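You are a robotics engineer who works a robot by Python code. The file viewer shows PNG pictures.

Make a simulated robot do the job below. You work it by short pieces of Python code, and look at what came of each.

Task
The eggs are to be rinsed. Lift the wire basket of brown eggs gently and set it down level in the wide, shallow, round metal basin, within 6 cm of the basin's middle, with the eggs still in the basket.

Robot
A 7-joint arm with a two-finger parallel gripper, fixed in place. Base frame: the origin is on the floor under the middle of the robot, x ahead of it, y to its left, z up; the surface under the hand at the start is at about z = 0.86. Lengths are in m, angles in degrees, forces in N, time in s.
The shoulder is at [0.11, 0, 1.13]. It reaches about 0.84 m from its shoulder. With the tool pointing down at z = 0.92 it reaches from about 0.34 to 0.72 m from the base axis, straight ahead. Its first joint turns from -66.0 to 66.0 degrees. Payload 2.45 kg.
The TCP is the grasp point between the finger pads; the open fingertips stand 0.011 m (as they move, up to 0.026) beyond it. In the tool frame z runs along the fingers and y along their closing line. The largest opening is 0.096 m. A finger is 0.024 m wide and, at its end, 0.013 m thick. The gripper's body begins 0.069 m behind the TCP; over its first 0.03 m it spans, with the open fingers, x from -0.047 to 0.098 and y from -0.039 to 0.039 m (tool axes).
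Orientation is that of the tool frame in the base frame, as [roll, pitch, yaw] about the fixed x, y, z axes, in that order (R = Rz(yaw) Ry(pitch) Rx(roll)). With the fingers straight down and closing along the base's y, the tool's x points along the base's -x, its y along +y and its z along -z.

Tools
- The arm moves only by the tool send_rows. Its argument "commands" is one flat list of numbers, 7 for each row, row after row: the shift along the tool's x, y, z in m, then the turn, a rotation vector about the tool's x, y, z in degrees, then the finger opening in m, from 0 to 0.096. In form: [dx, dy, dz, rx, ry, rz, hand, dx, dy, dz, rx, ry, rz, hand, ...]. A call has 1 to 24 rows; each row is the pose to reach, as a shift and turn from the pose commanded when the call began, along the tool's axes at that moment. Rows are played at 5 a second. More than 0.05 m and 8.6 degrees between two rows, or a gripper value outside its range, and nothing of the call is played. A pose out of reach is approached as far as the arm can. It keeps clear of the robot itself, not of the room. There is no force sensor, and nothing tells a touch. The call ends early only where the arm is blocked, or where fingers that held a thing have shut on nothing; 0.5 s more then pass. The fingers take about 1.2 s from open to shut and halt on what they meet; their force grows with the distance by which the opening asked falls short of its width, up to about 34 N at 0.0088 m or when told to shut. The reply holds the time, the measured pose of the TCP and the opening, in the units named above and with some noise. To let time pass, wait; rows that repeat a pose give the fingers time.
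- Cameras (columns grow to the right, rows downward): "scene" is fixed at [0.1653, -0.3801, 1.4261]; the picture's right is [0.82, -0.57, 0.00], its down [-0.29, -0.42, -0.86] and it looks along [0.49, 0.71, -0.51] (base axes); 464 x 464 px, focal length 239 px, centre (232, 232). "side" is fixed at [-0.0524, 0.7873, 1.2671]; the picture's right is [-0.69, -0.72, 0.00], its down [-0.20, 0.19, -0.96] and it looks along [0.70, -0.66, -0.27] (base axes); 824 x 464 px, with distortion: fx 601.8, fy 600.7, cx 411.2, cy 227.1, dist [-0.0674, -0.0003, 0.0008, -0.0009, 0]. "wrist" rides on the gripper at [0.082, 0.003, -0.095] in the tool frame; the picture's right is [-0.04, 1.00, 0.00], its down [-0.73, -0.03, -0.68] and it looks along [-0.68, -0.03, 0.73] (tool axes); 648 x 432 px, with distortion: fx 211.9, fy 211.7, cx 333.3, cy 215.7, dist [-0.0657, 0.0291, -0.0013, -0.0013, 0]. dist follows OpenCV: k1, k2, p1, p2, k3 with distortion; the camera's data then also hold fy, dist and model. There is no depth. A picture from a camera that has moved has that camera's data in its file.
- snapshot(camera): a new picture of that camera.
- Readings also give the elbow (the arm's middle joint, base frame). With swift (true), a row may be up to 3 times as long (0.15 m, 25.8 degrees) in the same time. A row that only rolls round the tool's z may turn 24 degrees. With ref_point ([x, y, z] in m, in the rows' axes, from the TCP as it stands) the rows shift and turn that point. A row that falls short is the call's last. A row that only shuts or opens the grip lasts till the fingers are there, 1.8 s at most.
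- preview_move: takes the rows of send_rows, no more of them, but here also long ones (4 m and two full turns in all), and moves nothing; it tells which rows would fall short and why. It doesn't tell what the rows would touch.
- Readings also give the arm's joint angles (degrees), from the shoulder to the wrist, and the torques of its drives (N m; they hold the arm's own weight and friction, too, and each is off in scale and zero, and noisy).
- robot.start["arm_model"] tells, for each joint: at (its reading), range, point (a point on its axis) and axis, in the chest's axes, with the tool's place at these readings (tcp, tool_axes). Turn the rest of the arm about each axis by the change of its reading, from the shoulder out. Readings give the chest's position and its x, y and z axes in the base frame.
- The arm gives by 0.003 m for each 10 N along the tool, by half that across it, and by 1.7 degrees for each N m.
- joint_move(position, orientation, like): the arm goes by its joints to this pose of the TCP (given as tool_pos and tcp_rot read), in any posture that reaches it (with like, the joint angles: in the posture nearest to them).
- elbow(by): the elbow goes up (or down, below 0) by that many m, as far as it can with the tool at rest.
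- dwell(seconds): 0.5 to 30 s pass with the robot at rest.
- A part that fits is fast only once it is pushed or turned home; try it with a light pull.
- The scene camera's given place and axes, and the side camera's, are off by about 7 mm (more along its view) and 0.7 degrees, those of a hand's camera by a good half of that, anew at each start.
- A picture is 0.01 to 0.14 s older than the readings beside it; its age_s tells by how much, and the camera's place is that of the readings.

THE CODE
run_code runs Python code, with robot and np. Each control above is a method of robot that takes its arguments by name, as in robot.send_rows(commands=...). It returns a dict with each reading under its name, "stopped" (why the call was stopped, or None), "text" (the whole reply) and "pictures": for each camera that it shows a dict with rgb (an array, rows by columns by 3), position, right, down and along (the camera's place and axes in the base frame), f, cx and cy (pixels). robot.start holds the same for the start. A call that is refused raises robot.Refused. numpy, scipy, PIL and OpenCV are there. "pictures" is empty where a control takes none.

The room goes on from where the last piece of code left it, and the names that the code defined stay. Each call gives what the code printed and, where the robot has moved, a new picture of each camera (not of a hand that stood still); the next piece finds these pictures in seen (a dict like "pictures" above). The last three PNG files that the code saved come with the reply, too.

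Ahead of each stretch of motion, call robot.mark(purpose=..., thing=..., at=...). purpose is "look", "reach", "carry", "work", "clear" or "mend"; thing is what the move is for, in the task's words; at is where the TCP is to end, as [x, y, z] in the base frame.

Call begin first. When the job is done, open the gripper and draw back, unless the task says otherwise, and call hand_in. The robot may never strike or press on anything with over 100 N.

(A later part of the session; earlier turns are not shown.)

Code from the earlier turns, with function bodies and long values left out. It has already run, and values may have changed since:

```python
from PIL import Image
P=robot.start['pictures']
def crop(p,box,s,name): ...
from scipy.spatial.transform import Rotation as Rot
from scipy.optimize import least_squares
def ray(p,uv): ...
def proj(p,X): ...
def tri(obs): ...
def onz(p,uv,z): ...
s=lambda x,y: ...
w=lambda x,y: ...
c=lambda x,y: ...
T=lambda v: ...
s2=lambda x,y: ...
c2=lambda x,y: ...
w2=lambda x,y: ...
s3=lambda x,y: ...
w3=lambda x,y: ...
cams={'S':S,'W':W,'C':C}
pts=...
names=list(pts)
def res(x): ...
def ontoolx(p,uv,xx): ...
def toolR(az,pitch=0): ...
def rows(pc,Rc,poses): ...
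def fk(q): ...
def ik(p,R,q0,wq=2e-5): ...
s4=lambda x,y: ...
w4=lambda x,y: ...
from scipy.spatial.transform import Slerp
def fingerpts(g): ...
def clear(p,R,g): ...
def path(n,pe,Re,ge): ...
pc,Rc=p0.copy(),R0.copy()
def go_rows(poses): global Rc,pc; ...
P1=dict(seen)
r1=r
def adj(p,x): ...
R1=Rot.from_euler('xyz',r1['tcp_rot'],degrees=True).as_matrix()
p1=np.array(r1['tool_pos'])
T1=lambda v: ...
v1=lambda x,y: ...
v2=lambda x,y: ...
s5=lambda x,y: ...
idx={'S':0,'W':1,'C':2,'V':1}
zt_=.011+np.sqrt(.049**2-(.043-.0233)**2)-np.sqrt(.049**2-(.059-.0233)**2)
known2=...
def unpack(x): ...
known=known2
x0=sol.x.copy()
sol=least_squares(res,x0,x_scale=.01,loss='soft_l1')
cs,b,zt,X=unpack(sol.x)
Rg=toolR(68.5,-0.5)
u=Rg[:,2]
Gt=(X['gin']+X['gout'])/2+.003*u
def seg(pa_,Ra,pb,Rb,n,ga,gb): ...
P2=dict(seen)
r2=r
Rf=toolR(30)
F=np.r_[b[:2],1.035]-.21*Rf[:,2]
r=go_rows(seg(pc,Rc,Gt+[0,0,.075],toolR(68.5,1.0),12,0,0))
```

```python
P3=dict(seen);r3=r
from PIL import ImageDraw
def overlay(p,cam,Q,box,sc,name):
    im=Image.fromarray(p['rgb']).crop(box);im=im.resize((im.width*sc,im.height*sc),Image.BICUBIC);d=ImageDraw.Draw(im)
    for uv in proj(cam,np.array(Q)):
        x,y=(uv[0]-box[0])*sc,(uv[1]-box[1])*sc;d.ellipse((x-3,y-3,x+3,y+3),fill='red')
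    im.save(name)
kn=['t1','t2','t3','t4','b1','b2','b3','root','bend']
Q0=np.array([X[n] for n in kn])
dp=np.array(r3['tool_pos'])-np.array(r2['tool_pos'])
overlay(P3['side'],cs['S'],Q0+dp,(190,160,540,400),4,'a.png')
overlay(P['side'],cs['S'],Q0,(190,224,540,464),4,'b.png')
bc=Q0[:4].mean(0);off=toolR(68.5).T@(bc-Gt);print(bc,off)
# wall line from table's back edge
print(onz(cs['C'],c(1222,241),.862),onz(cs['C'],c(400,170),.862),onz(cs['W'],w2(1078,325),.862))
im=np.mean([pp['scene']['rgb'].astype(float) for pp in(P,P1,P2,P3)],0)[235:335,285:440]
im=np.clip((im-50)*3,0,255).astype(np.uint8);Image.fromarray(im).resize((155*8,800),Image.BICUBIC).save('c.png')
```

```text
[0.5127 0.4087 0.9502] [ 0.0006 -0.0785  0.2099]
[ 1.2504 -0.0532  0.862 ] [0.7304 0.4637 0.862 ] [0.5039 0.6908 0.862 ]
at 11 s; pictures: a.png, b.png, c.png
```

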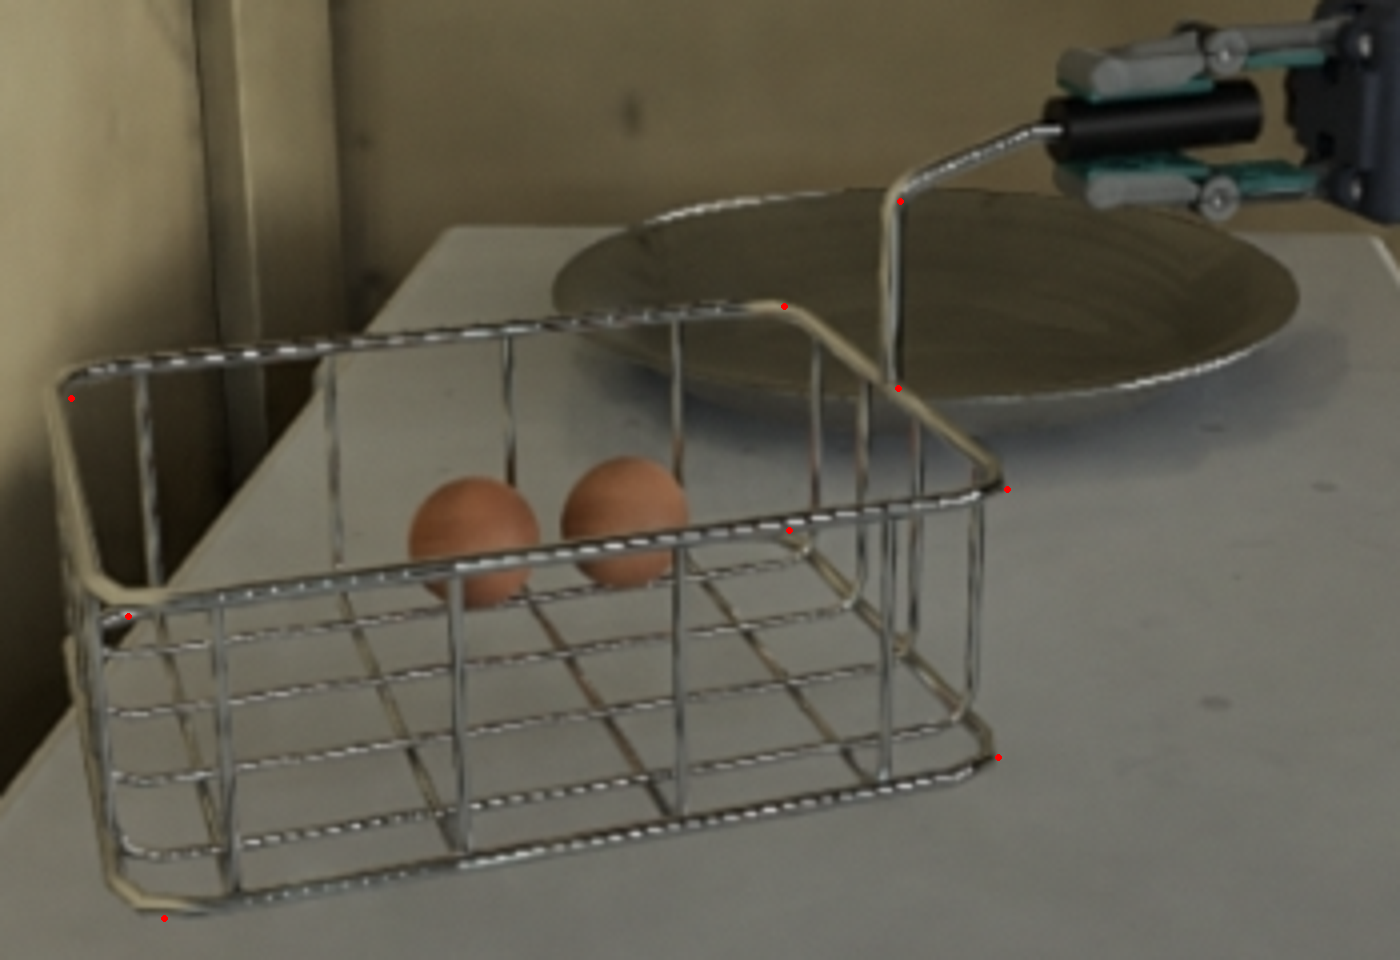

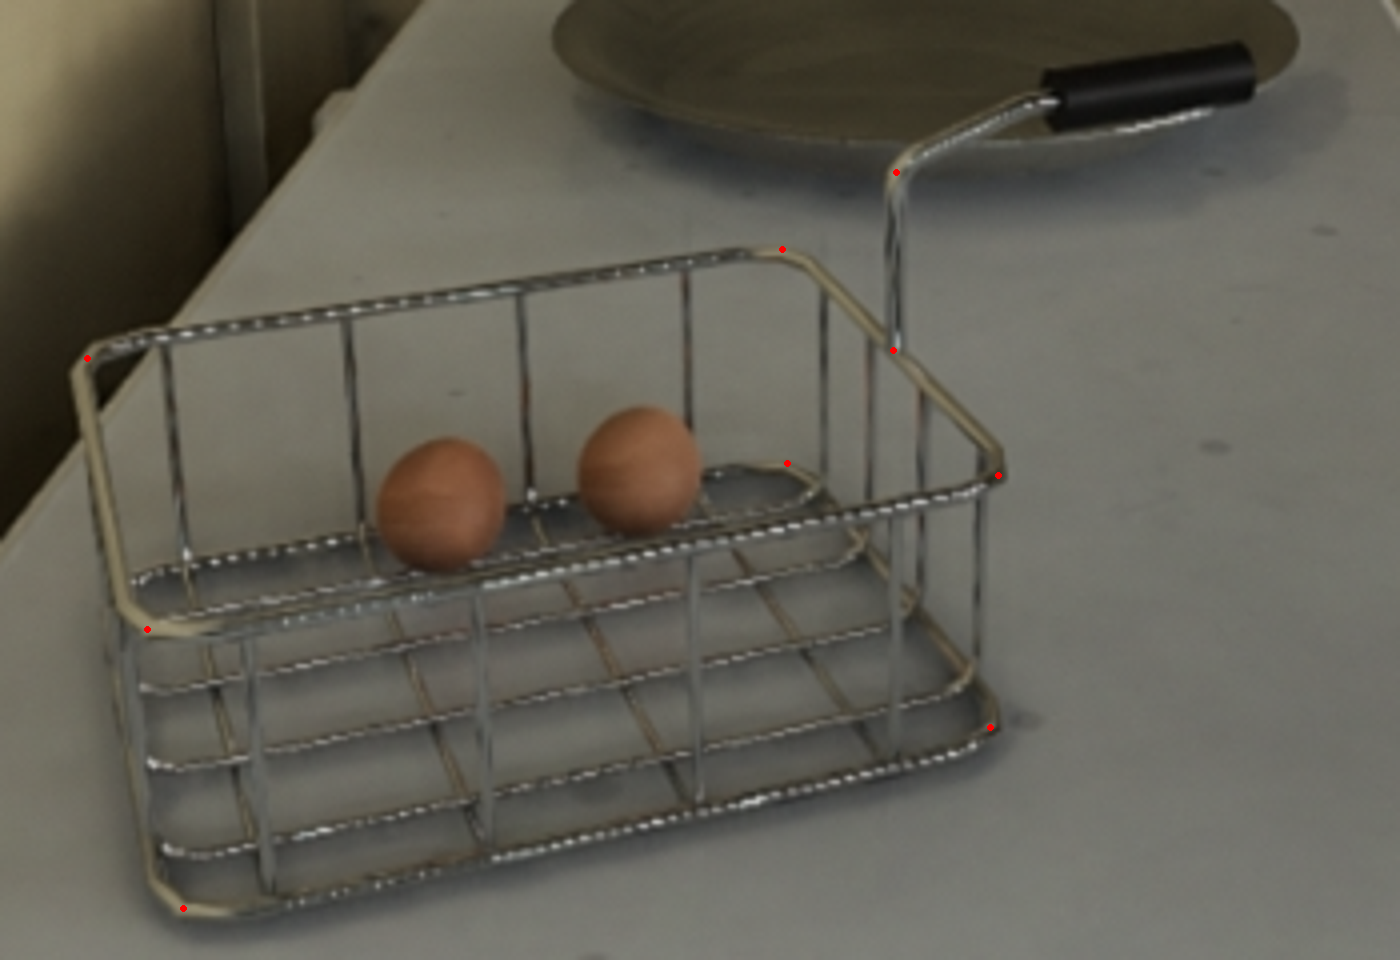

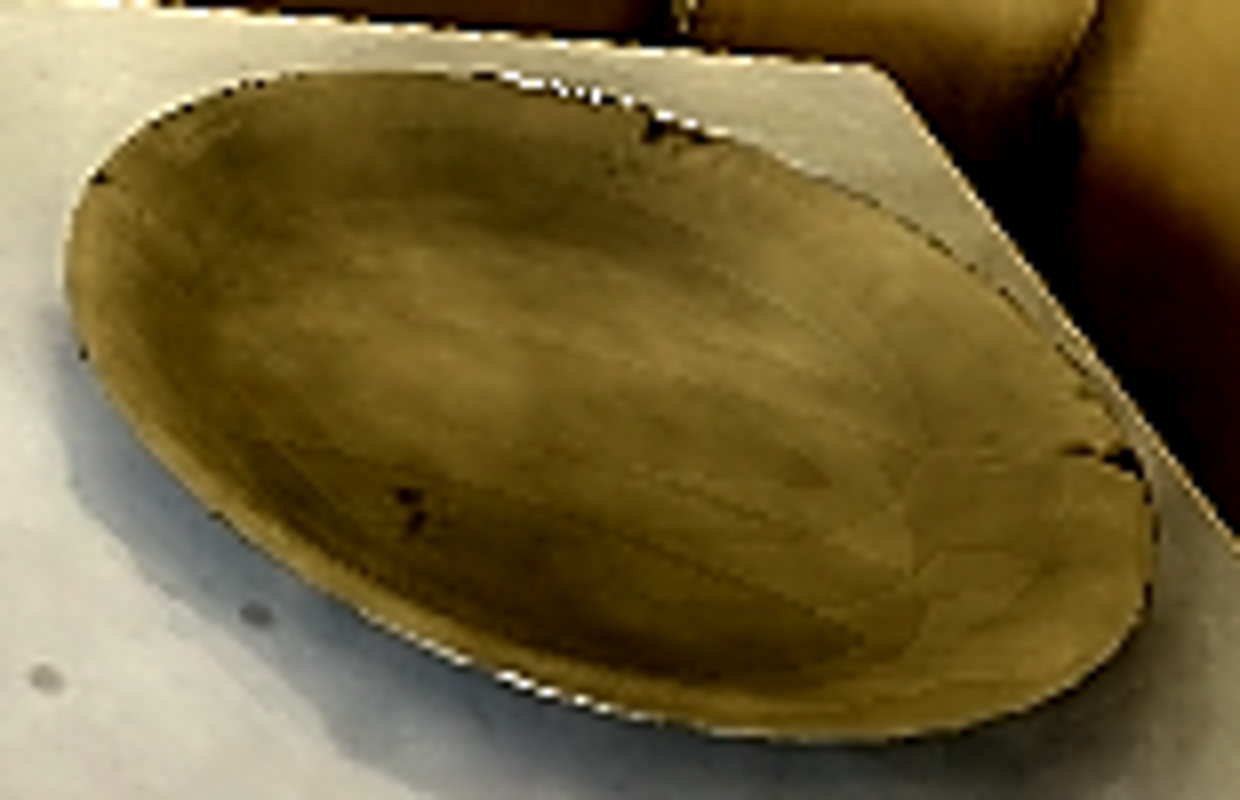

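```python
for uv in[(910,560),(900,650),(240,320),(330,205),(700,255)]:
    qv=onz(cs['C'],(285+uv[0]/8,235+uv[1]/8),.866);print(qv,np.linalg.norm(qv[:2]-b[:2]))
azf=28.;c0=pc+.21*toolR(68.5)[:,2];c1=np.r_[b[:2],c0[2]]
car=[]
for i in range(1,25):
    t=i/24;e=.5*(t*t*(3-2*t))+.5*(t**3*(10-15*t+6*t*t))
    az=68.5+(azf-68.5)*e;cc=c0+(c1-c0)*e
    d=np.clip((t-.75)/.25,0,1);cc[2]-=.022*d*d*(3-2*d)
    car.append((cc-.21*toolR(az)[:,2],toolR(az,1.0-.8*min(1,3*t)),0.))
pv=robot.preview_move(commands=rows(pc,Rc,car))['text'];print(pv)
if pv.startswith('every row'):
    robot.mark(purpose='carry',thing='wire basket of brown eggs',at=[float(car[-1][0][0]),float(car[-1][0][1]),1.036])
    r=go_rows(car)
```

```text
[ 0.8842 -0.2355  0.866 ] 0.13817451081059046
[ 0.8354 -0.2541  0.866 ] 0.15525330764027143
[0.7873 0.0032 0.866 ] 0.12417053035105076
[0.893  0.0341 0.866 ] 0.13933868132797247
[ 1.0026 -0.0893  0.866 ] 0.1470035309285163
every row is in reach
clock: 16.1
tool_pos: [0.673, -0.1986, 1.0817]
tcp_rot: [90.1, -0.1, 117.9]
grip_width: 0.0222
joint angles: [26.8, 54.8, -18.0, 89.4, 118.1, 86.1, -50.5]
joint torques: [0.14, -16.68, 0.74, -7.9, 2.93, 3.98, -0.04]
elbow: [0.3576, -0.1349, 1.294]
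joints allow a turn about the tool's z of: [230.0, -150.0]
chest position: [0.1107, -0.0003, 1.1293]
chest axes: [[1.0, 0.0, -0.0001], [0.0, 1.0, 0.0], [0.0001, 0.0, 1.0]]
stopped None
err [ 0.0025  0.0002 -0.    ] [ 0.2999 -0.1001  0.0999]
at 16 s; pictures: scene, wrist, side
```

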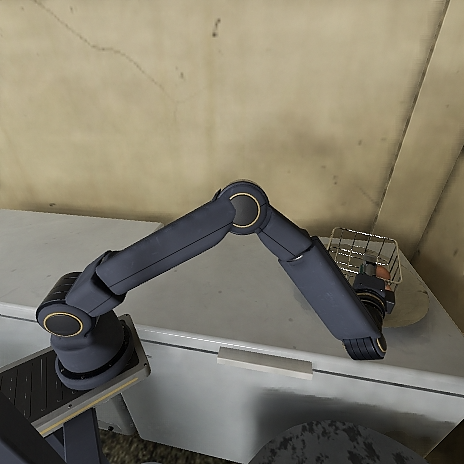

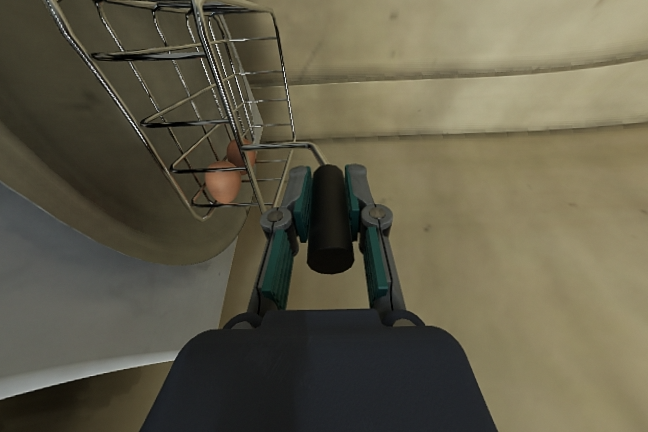

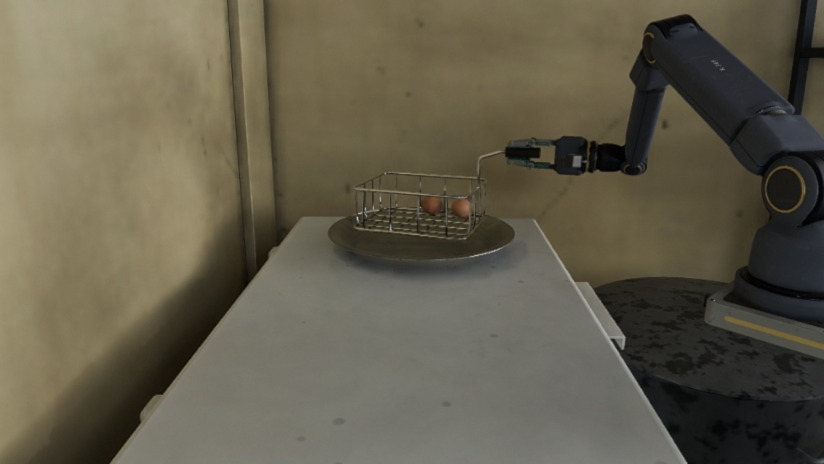

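```python
P4=dict(seen);r4=r
QT=(Q0-np.array(r2['tool_pos']))@toolR(68.7)
def pred(r): return QT@toolR(r['tcp_rot'][2]-90).T+np.array(r['tool_pos'])
ring=np.array([[b[0]+b[3]*np.cos(t),b[1]+b[3]*np.sin(t),b[2]] for t in np.linspace(0,2*np.pi,48,endpoint=False)])
Q=pred(r4);print(Q[:4].mean(0))
overlay(P4['side'],cs['S'],np.r_[Q,ring],(315,130,555,280),6,'a.png')
overlay(P4['scene'],cs['C'],np.r_[Q,ring],(300,215,440,335),8,'b.png')
wc=adj(P4['wrist'],sol.x[6:12])
overlay(P4['wrist'],wc,np.r_[Q,ring],(0,0,360,300),4,'c.png')
```

```text
[ 0.8576 -0.1003  1.003 ]
at 16 s; pictures: a.png, b.png, c.png
```

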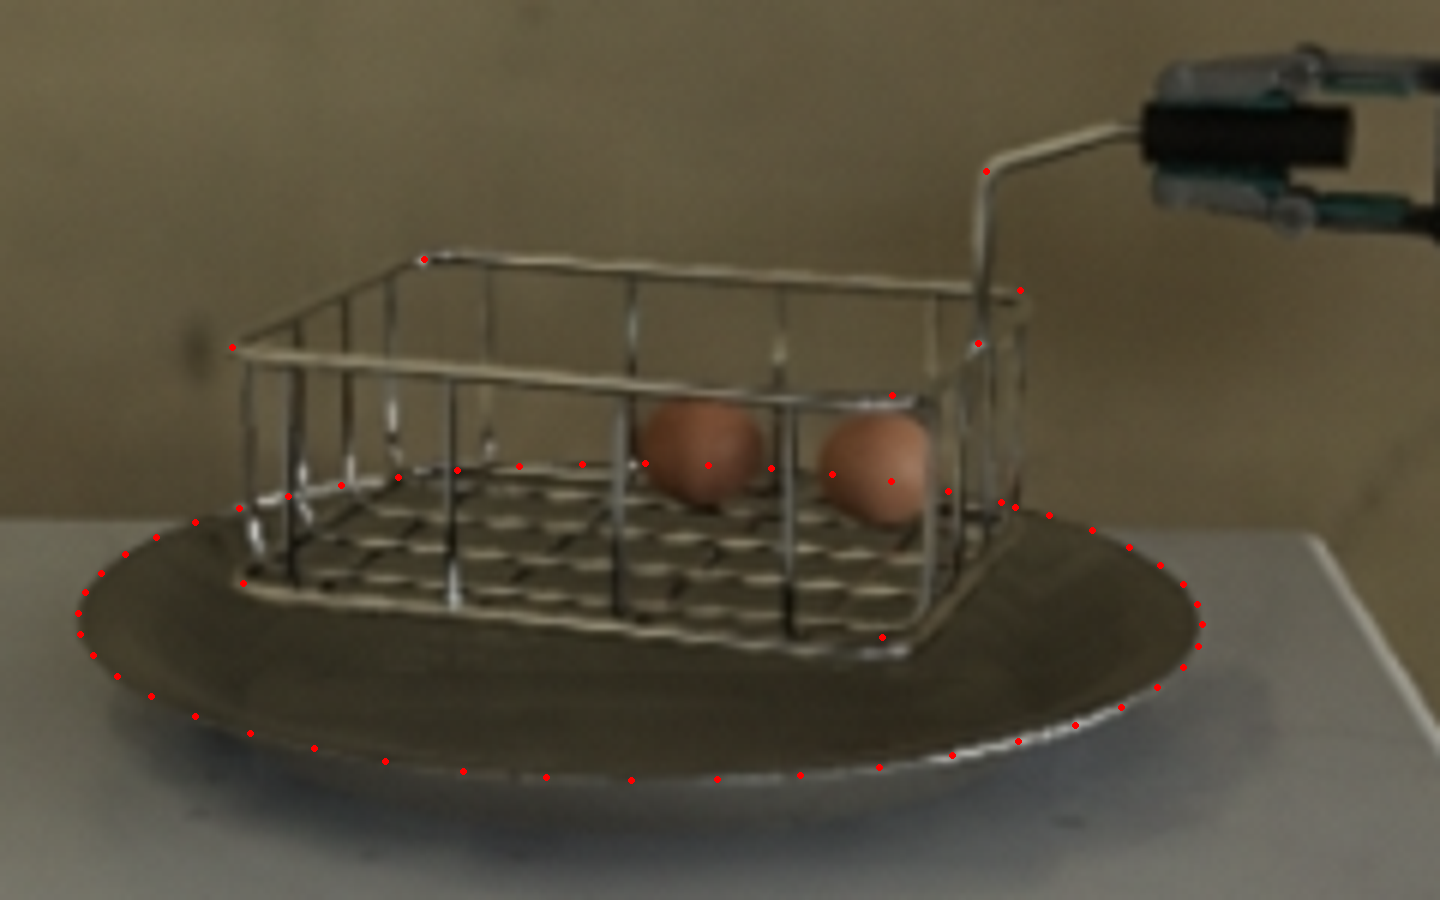

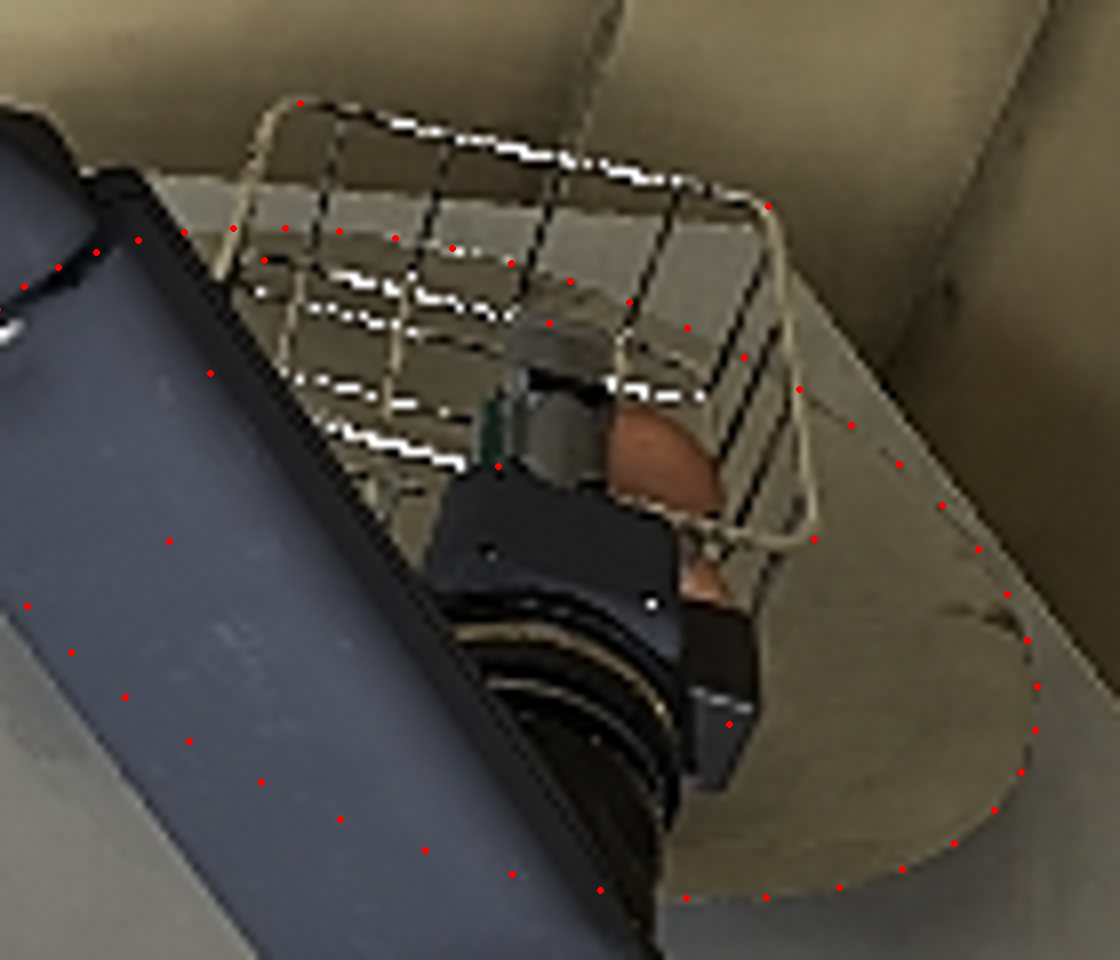

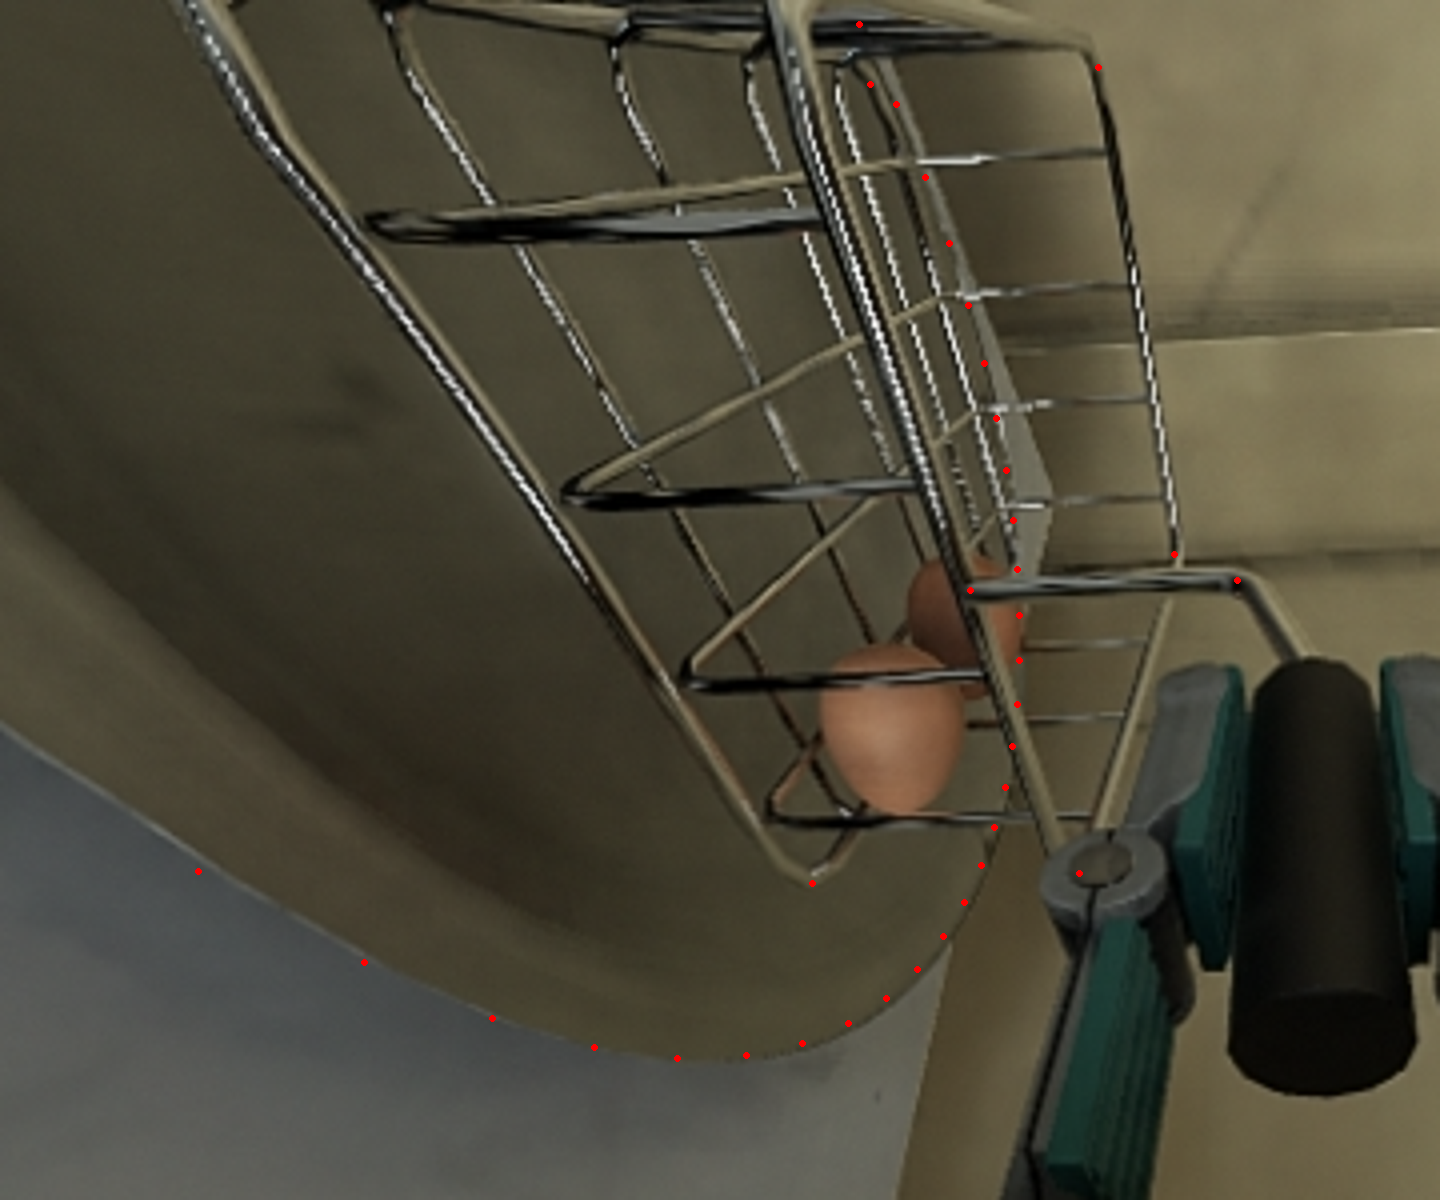

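```python
Fd=np.array([pc[0]-.0015,pc[1],1.038])
robot.mark(purpose='carry',thing='wire basket of brown eggs',at=[float(v) for v in Fd])
dn=[]
for i in range(1,13):
    t=i/12;e=1-(1-t)**3*(1+3*t);dn.append((pc+(Fd-pc)*e,Rc,0.))
r=go_rows(dn);r5=r
```

```text
clock: 18.5
tool_pos: [0.672, -0.1998, 1.041]
tcp_rot: [88.5, -0.1, 117.7]
grip_width: 0.0222
joint angles: [28.2, 60.8, -16.0, 87.8, 120.1, 88.2, -55.2]
joint torques: [-0.06, -12.25, 0.33, -4.71, 0.28, 2.32, 0.04]
elbow: [0.367, -0.1462, 1.2657]
joints allow a turn about the tool's z of: [230.0, -140.0]
chest position: [0.1106, -0.0003, 1.1293]
chest axes: [[1.0, 0.0, 0.0], [0.0, 1.0, 0.0], [0.0, 0.0, 1.0]]
stopped None
err [ 0.003 -0.001  0.003] [-1.3003 -0.3015  0.0955]
at 19 s; pictures: scene, wrist, side
```

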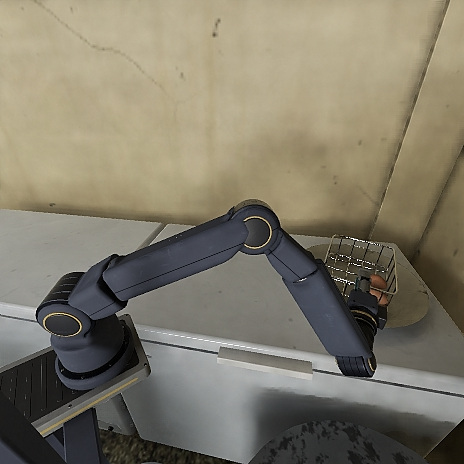

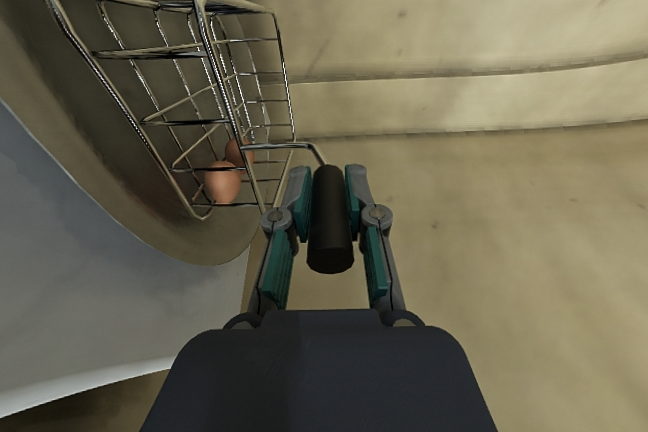

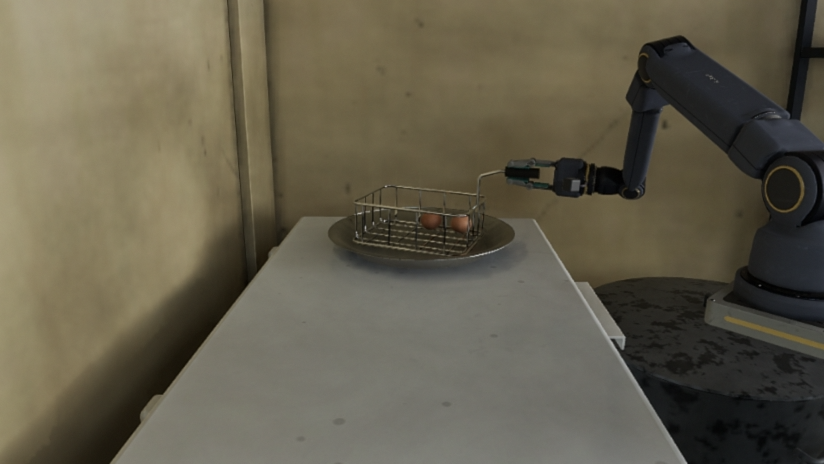

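```python
P5=dict(seen)
Rm=lambda r:Rot.from_euler('xyz',r['tcp_rot'],degrees=True).as_matrix()
Q=QT@Rm(r5).T+np.array(r5['tool_pos']);print(Q-Q0*[0,0,1],np.linalg.norm(Q[:,:2]-b[:2],axis=1))
overlay(P5['side'],cs['S'],np.r_[Q,ring],(315,130,555,280),6,'a.png')
overlay(P5['scene'],cs['C'],np.r_[Q,ring],(300,215,440,335),8,'b.png')
wc=adj(P5['wrist'],sol.x[6:12])
overlay(P5['wrist'],wc,np.r_[Q,ring],(0,0,360,300),4,'c.png')
```

```text
[[ 0.7109 -0.0708  0.0147]
 [ 0.9202  0.0345  0.0208]
 [ 0.7964 -0.2386  0.0143]
 [ 1.0069 -0.1296  0.0205]
 [ 0.7137 -0.0691  0.0148]
 [ 0.9211  0.0338  0.0208]
 [ 0.7974 -0.2376  0.0143]
 [ 0.7494 -0.1589  0.0144]
 [ 0.7476 -0.1605  0.0143]] [0.148  0.1492 0.1507 0.1538 0.1456 0.149  0.1494 0.1217 0.124 ]
at 19 s; pictures: a.png, b.png, c.png
```

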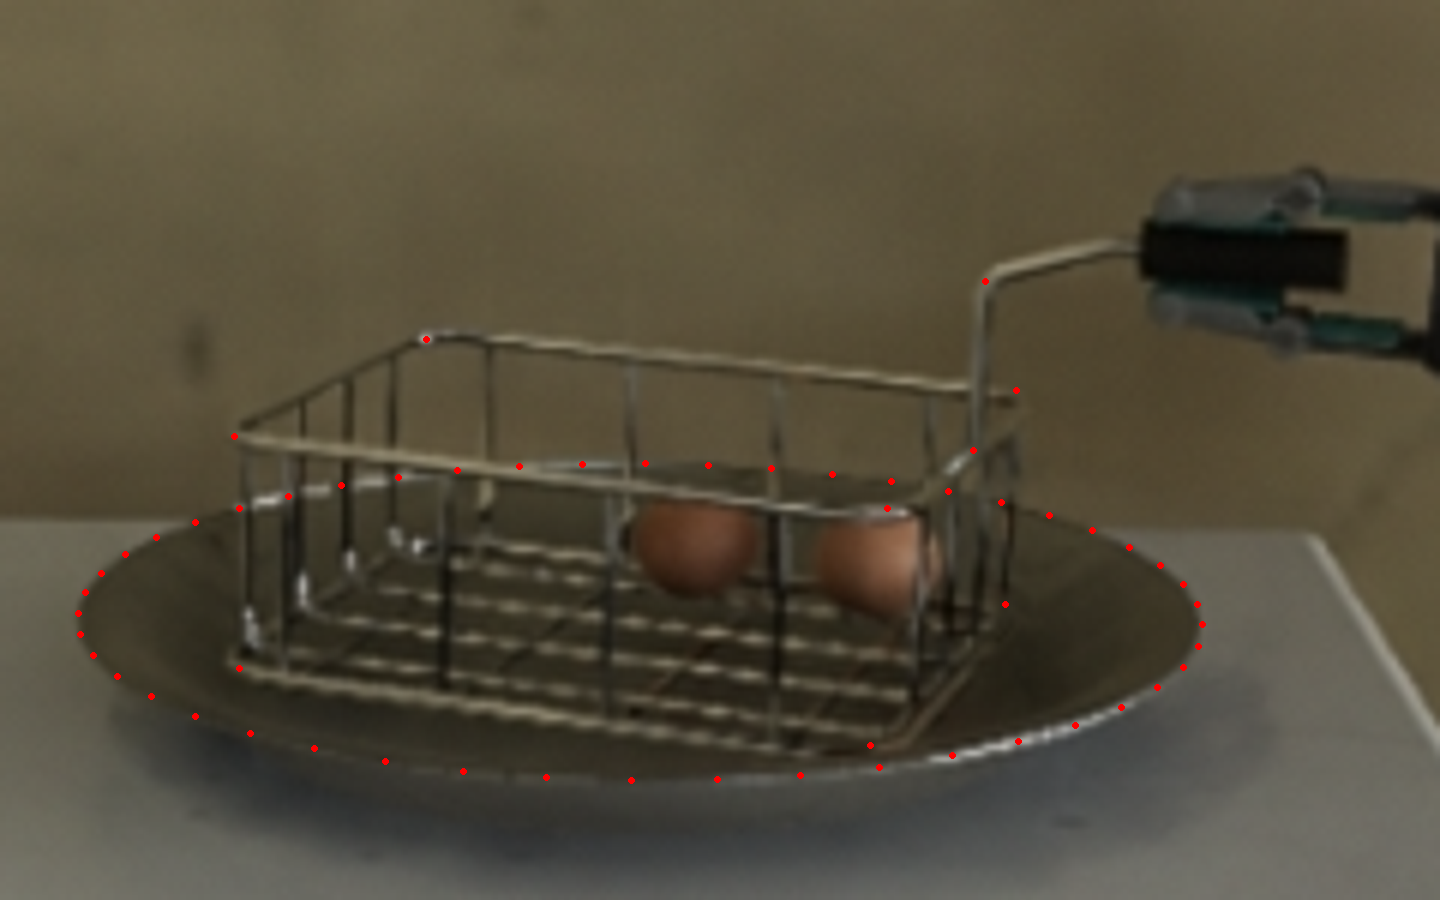

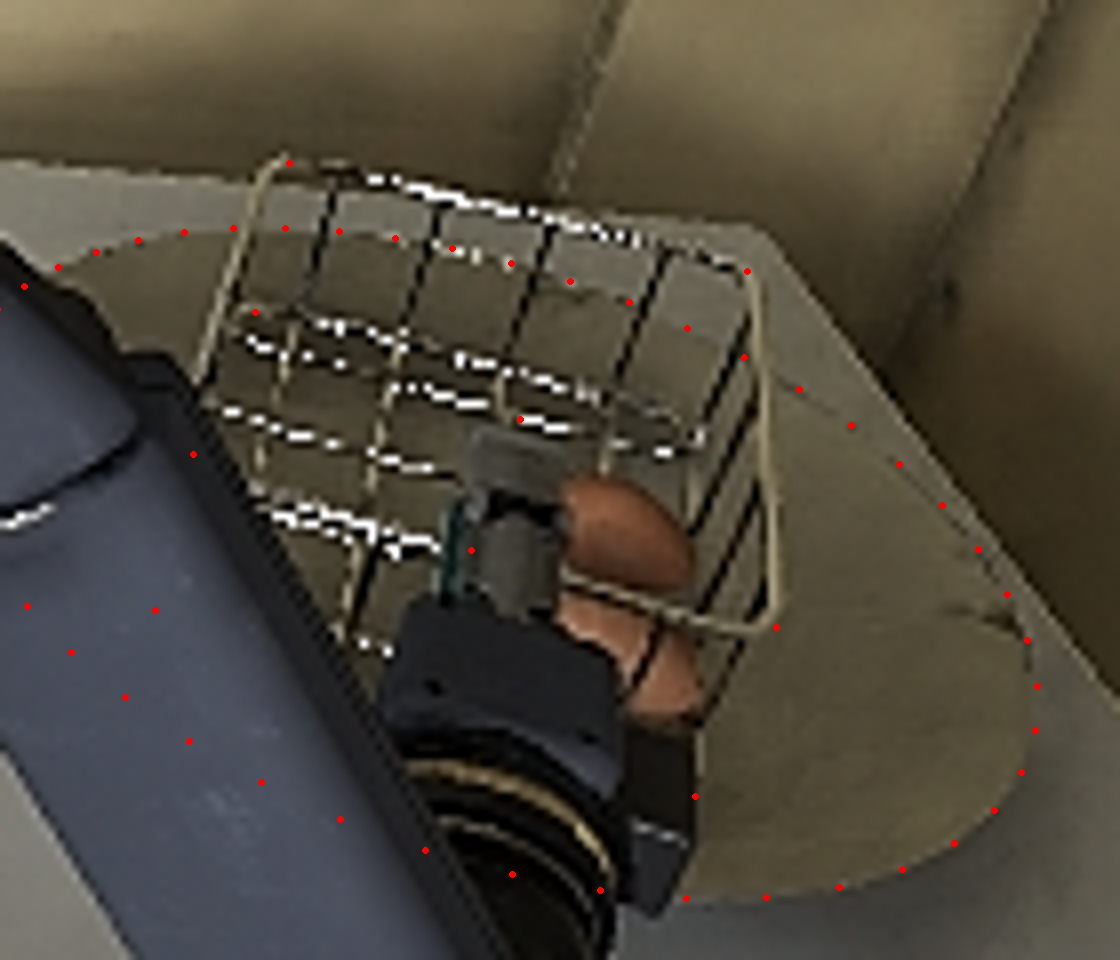

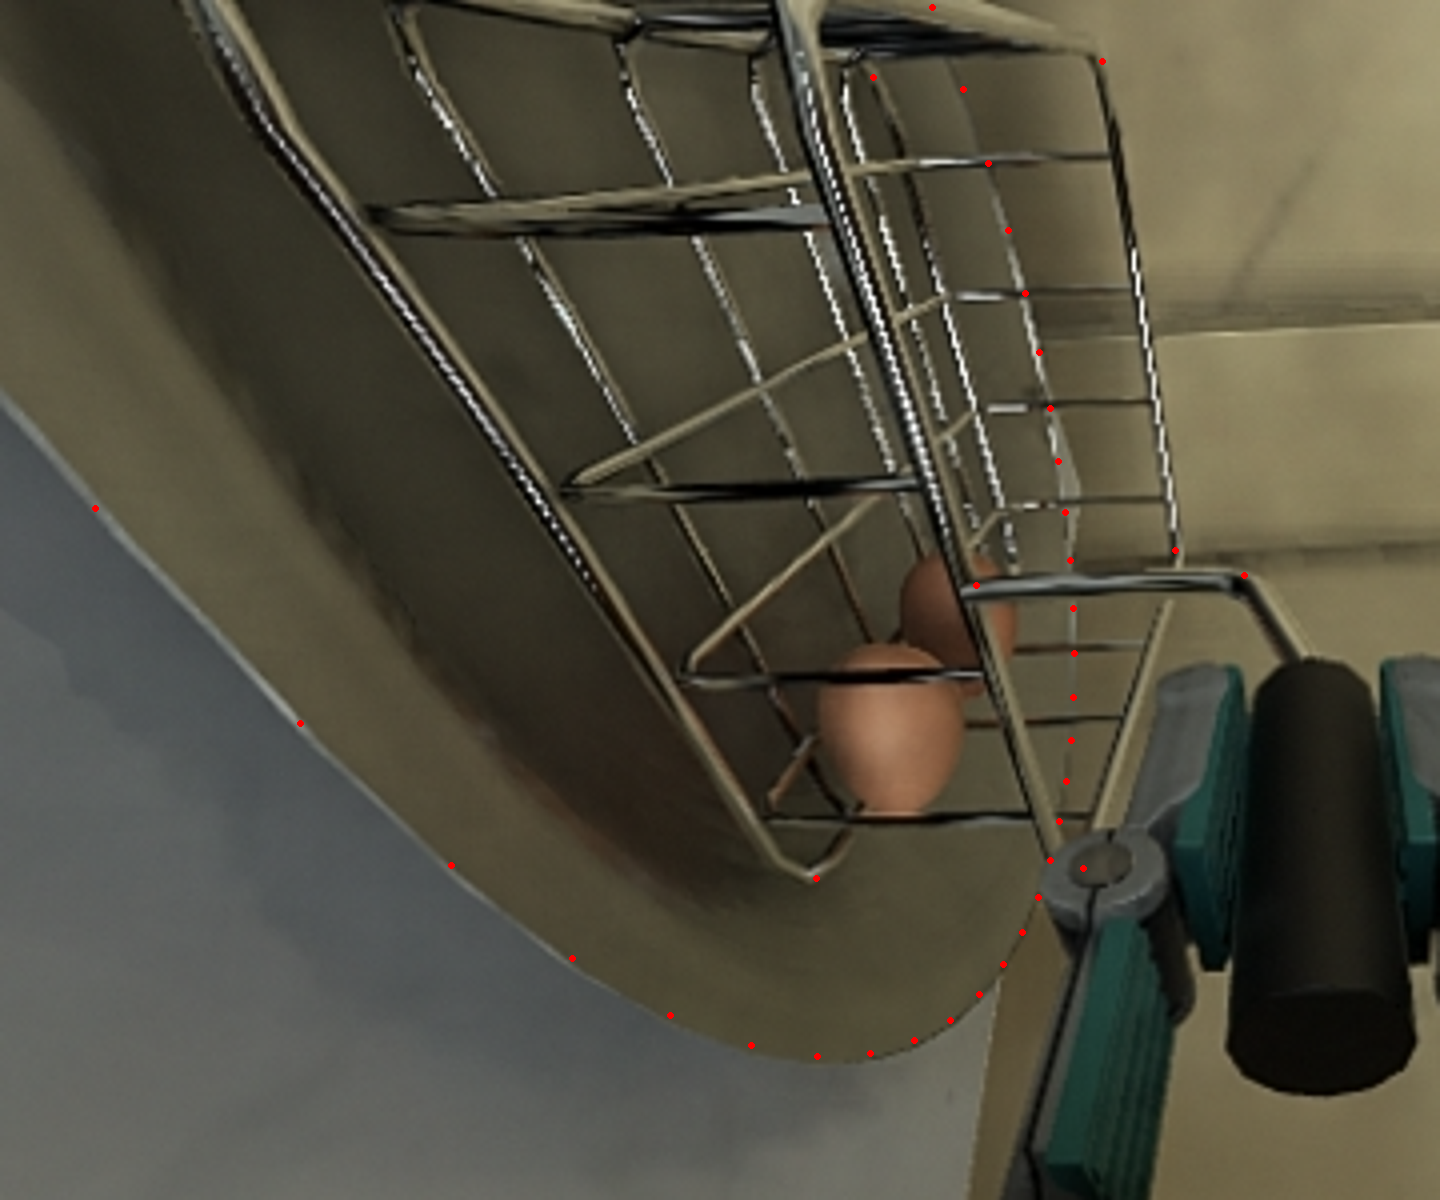

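```python
Rr=toolR(azf,0.2);back=pc-.105*toolR(azf)[:,2]+[0,0,.05]
robot.mark(purpose='clear',thing='wire basket of brown eggs',at=[float(v) for v in back])
r=go_rows([(pc,Rc,g) for g in(.02,.024,.028,.034,.045,.07)]);r6=r
```

```text
clock: 21.1
tool_pos: [0.6709, -0.1977, 1.0383]
tcp_rot: [89.9, -0.3, 118.4]
grip_width: 0.0703
joint angles: [28.0, 60.6, -16.5, 87.4, 118.8, 87.5, -54.3]
joint torques: [0.29, -13.13, -0.38, -5.13, 1.2, 1.65, 0.09]
elbow: [0.3675, -0.1468, 1.267]
joints allow a turn about the tool's z of: [230.0, -140.0]
chest position: [0.1106, -0.0003, 1.1293]
chest axes: [[1.0, 0.0, 0.0], [0.0, 1.0, 0.0], [0.0, 0.0, 1.0]]
stopped None
err [0.0019 0.0011 0.0003] [0.101  0.3992 0.301 ]
at 21 s; pictures: scene, wrist, side
```

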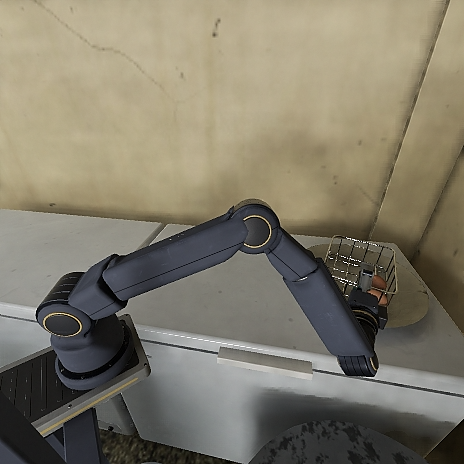

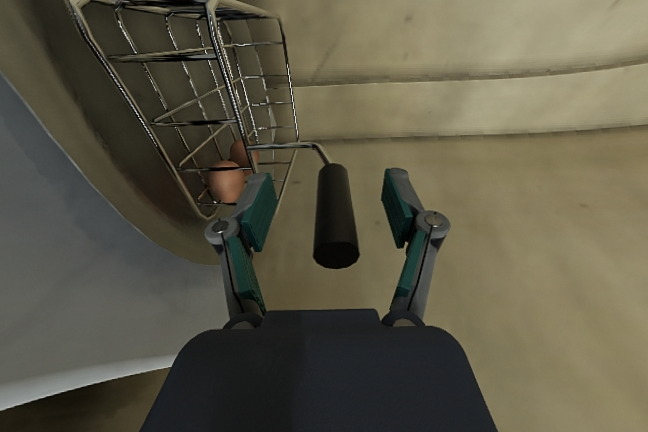

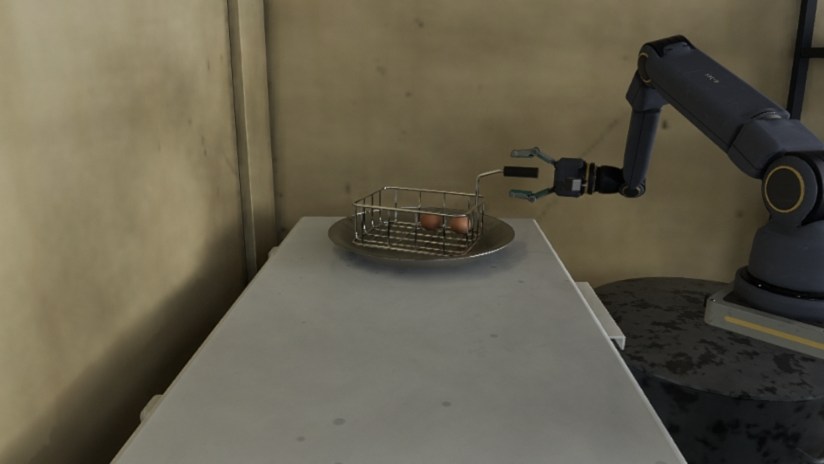

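```python
ret=[]
for i in range(1,12):
    t=i/11;e=t*t*(3-2*t);d=.16*e
    ret.append((pc-d*toolR(azf)[:,2]+[0,0,.05*(max(0,d-.065)/.095)**2],Rc,min(.096,.07+.009*i)))
pv=robot.preview_move(commands=rows(pc,Rc,ret))['text'];print(pv)
if pv.startswith('every row'):
    robot.mark(purpose='clear',thing='wire basket of brown eggs',at=[float(v) for v in ret[-1][0]])
    r=go_rows(ret)
```

```text
every row is in reach
clock: 23.7
tool_pos: [0.5312, -0.2741, 1.0886]
tcp_rot: [89.8, -0.2, 118.3]
grip_width: 0.0956
joint angles: [44.8, 49.8, -18.8, 99.5, 101.5, 99.6, -56.1]
joint torques: [0.35, -11.7, -0.67, -4.36, 1.08, 1.78, 0.09]
elbow: [0.2905, -0.1912, 1.316]
joints allow a turn about the tool's z of: [230.0, -120.0]
chest position: [0.1106, -0.0003, 1.1293]
chest axes: [[1.0, 0.0, 0.0], [0.0, 1.0, 0.0], [0.0, 0.0, 1.0]]
stopped None
err [ 0.0034 -0.0002  0.0006] [0.0005 0.2993 0.201 ]
at 24 s; pictures: scene, wrist, side
```

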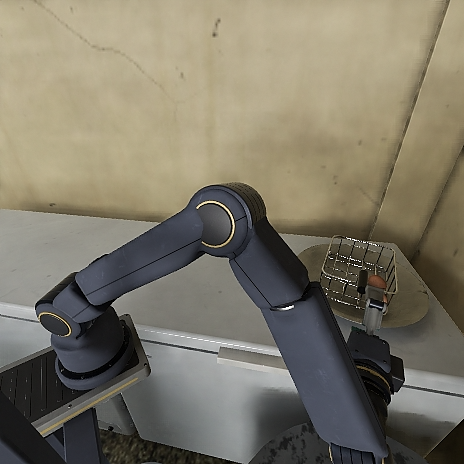

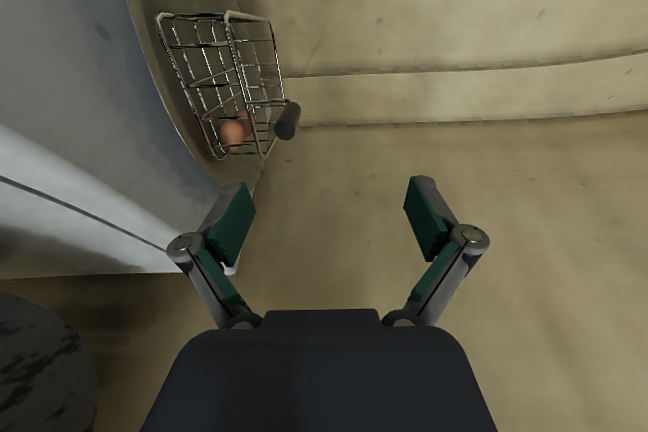

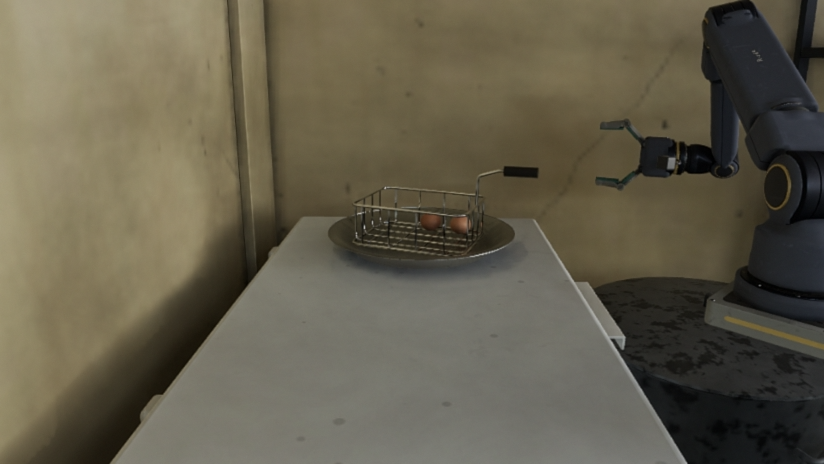

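```python
P7=dict(seen)
Q=QT@toolR(azf).T;Q+=np.r_[b[:2],.9502+.0165]-Q[:4].mean(0)
overlay(P7['side'],cs['S'],np.r_[Q,ring],(315,130,555,280),6,'a.png')
overlay(P7['scene'],cs['C'],np.r_[Q,ring],(300,215,440,335),8,'b.png')
overlay(P7['wrist'],adj(P7['wrist'],sol.x[6:12]),np.r_[Q,ring],(110,0,330,200),5,'c.png')
```

```text
at 24 s; pictures: a.png, b.png, c.png
```

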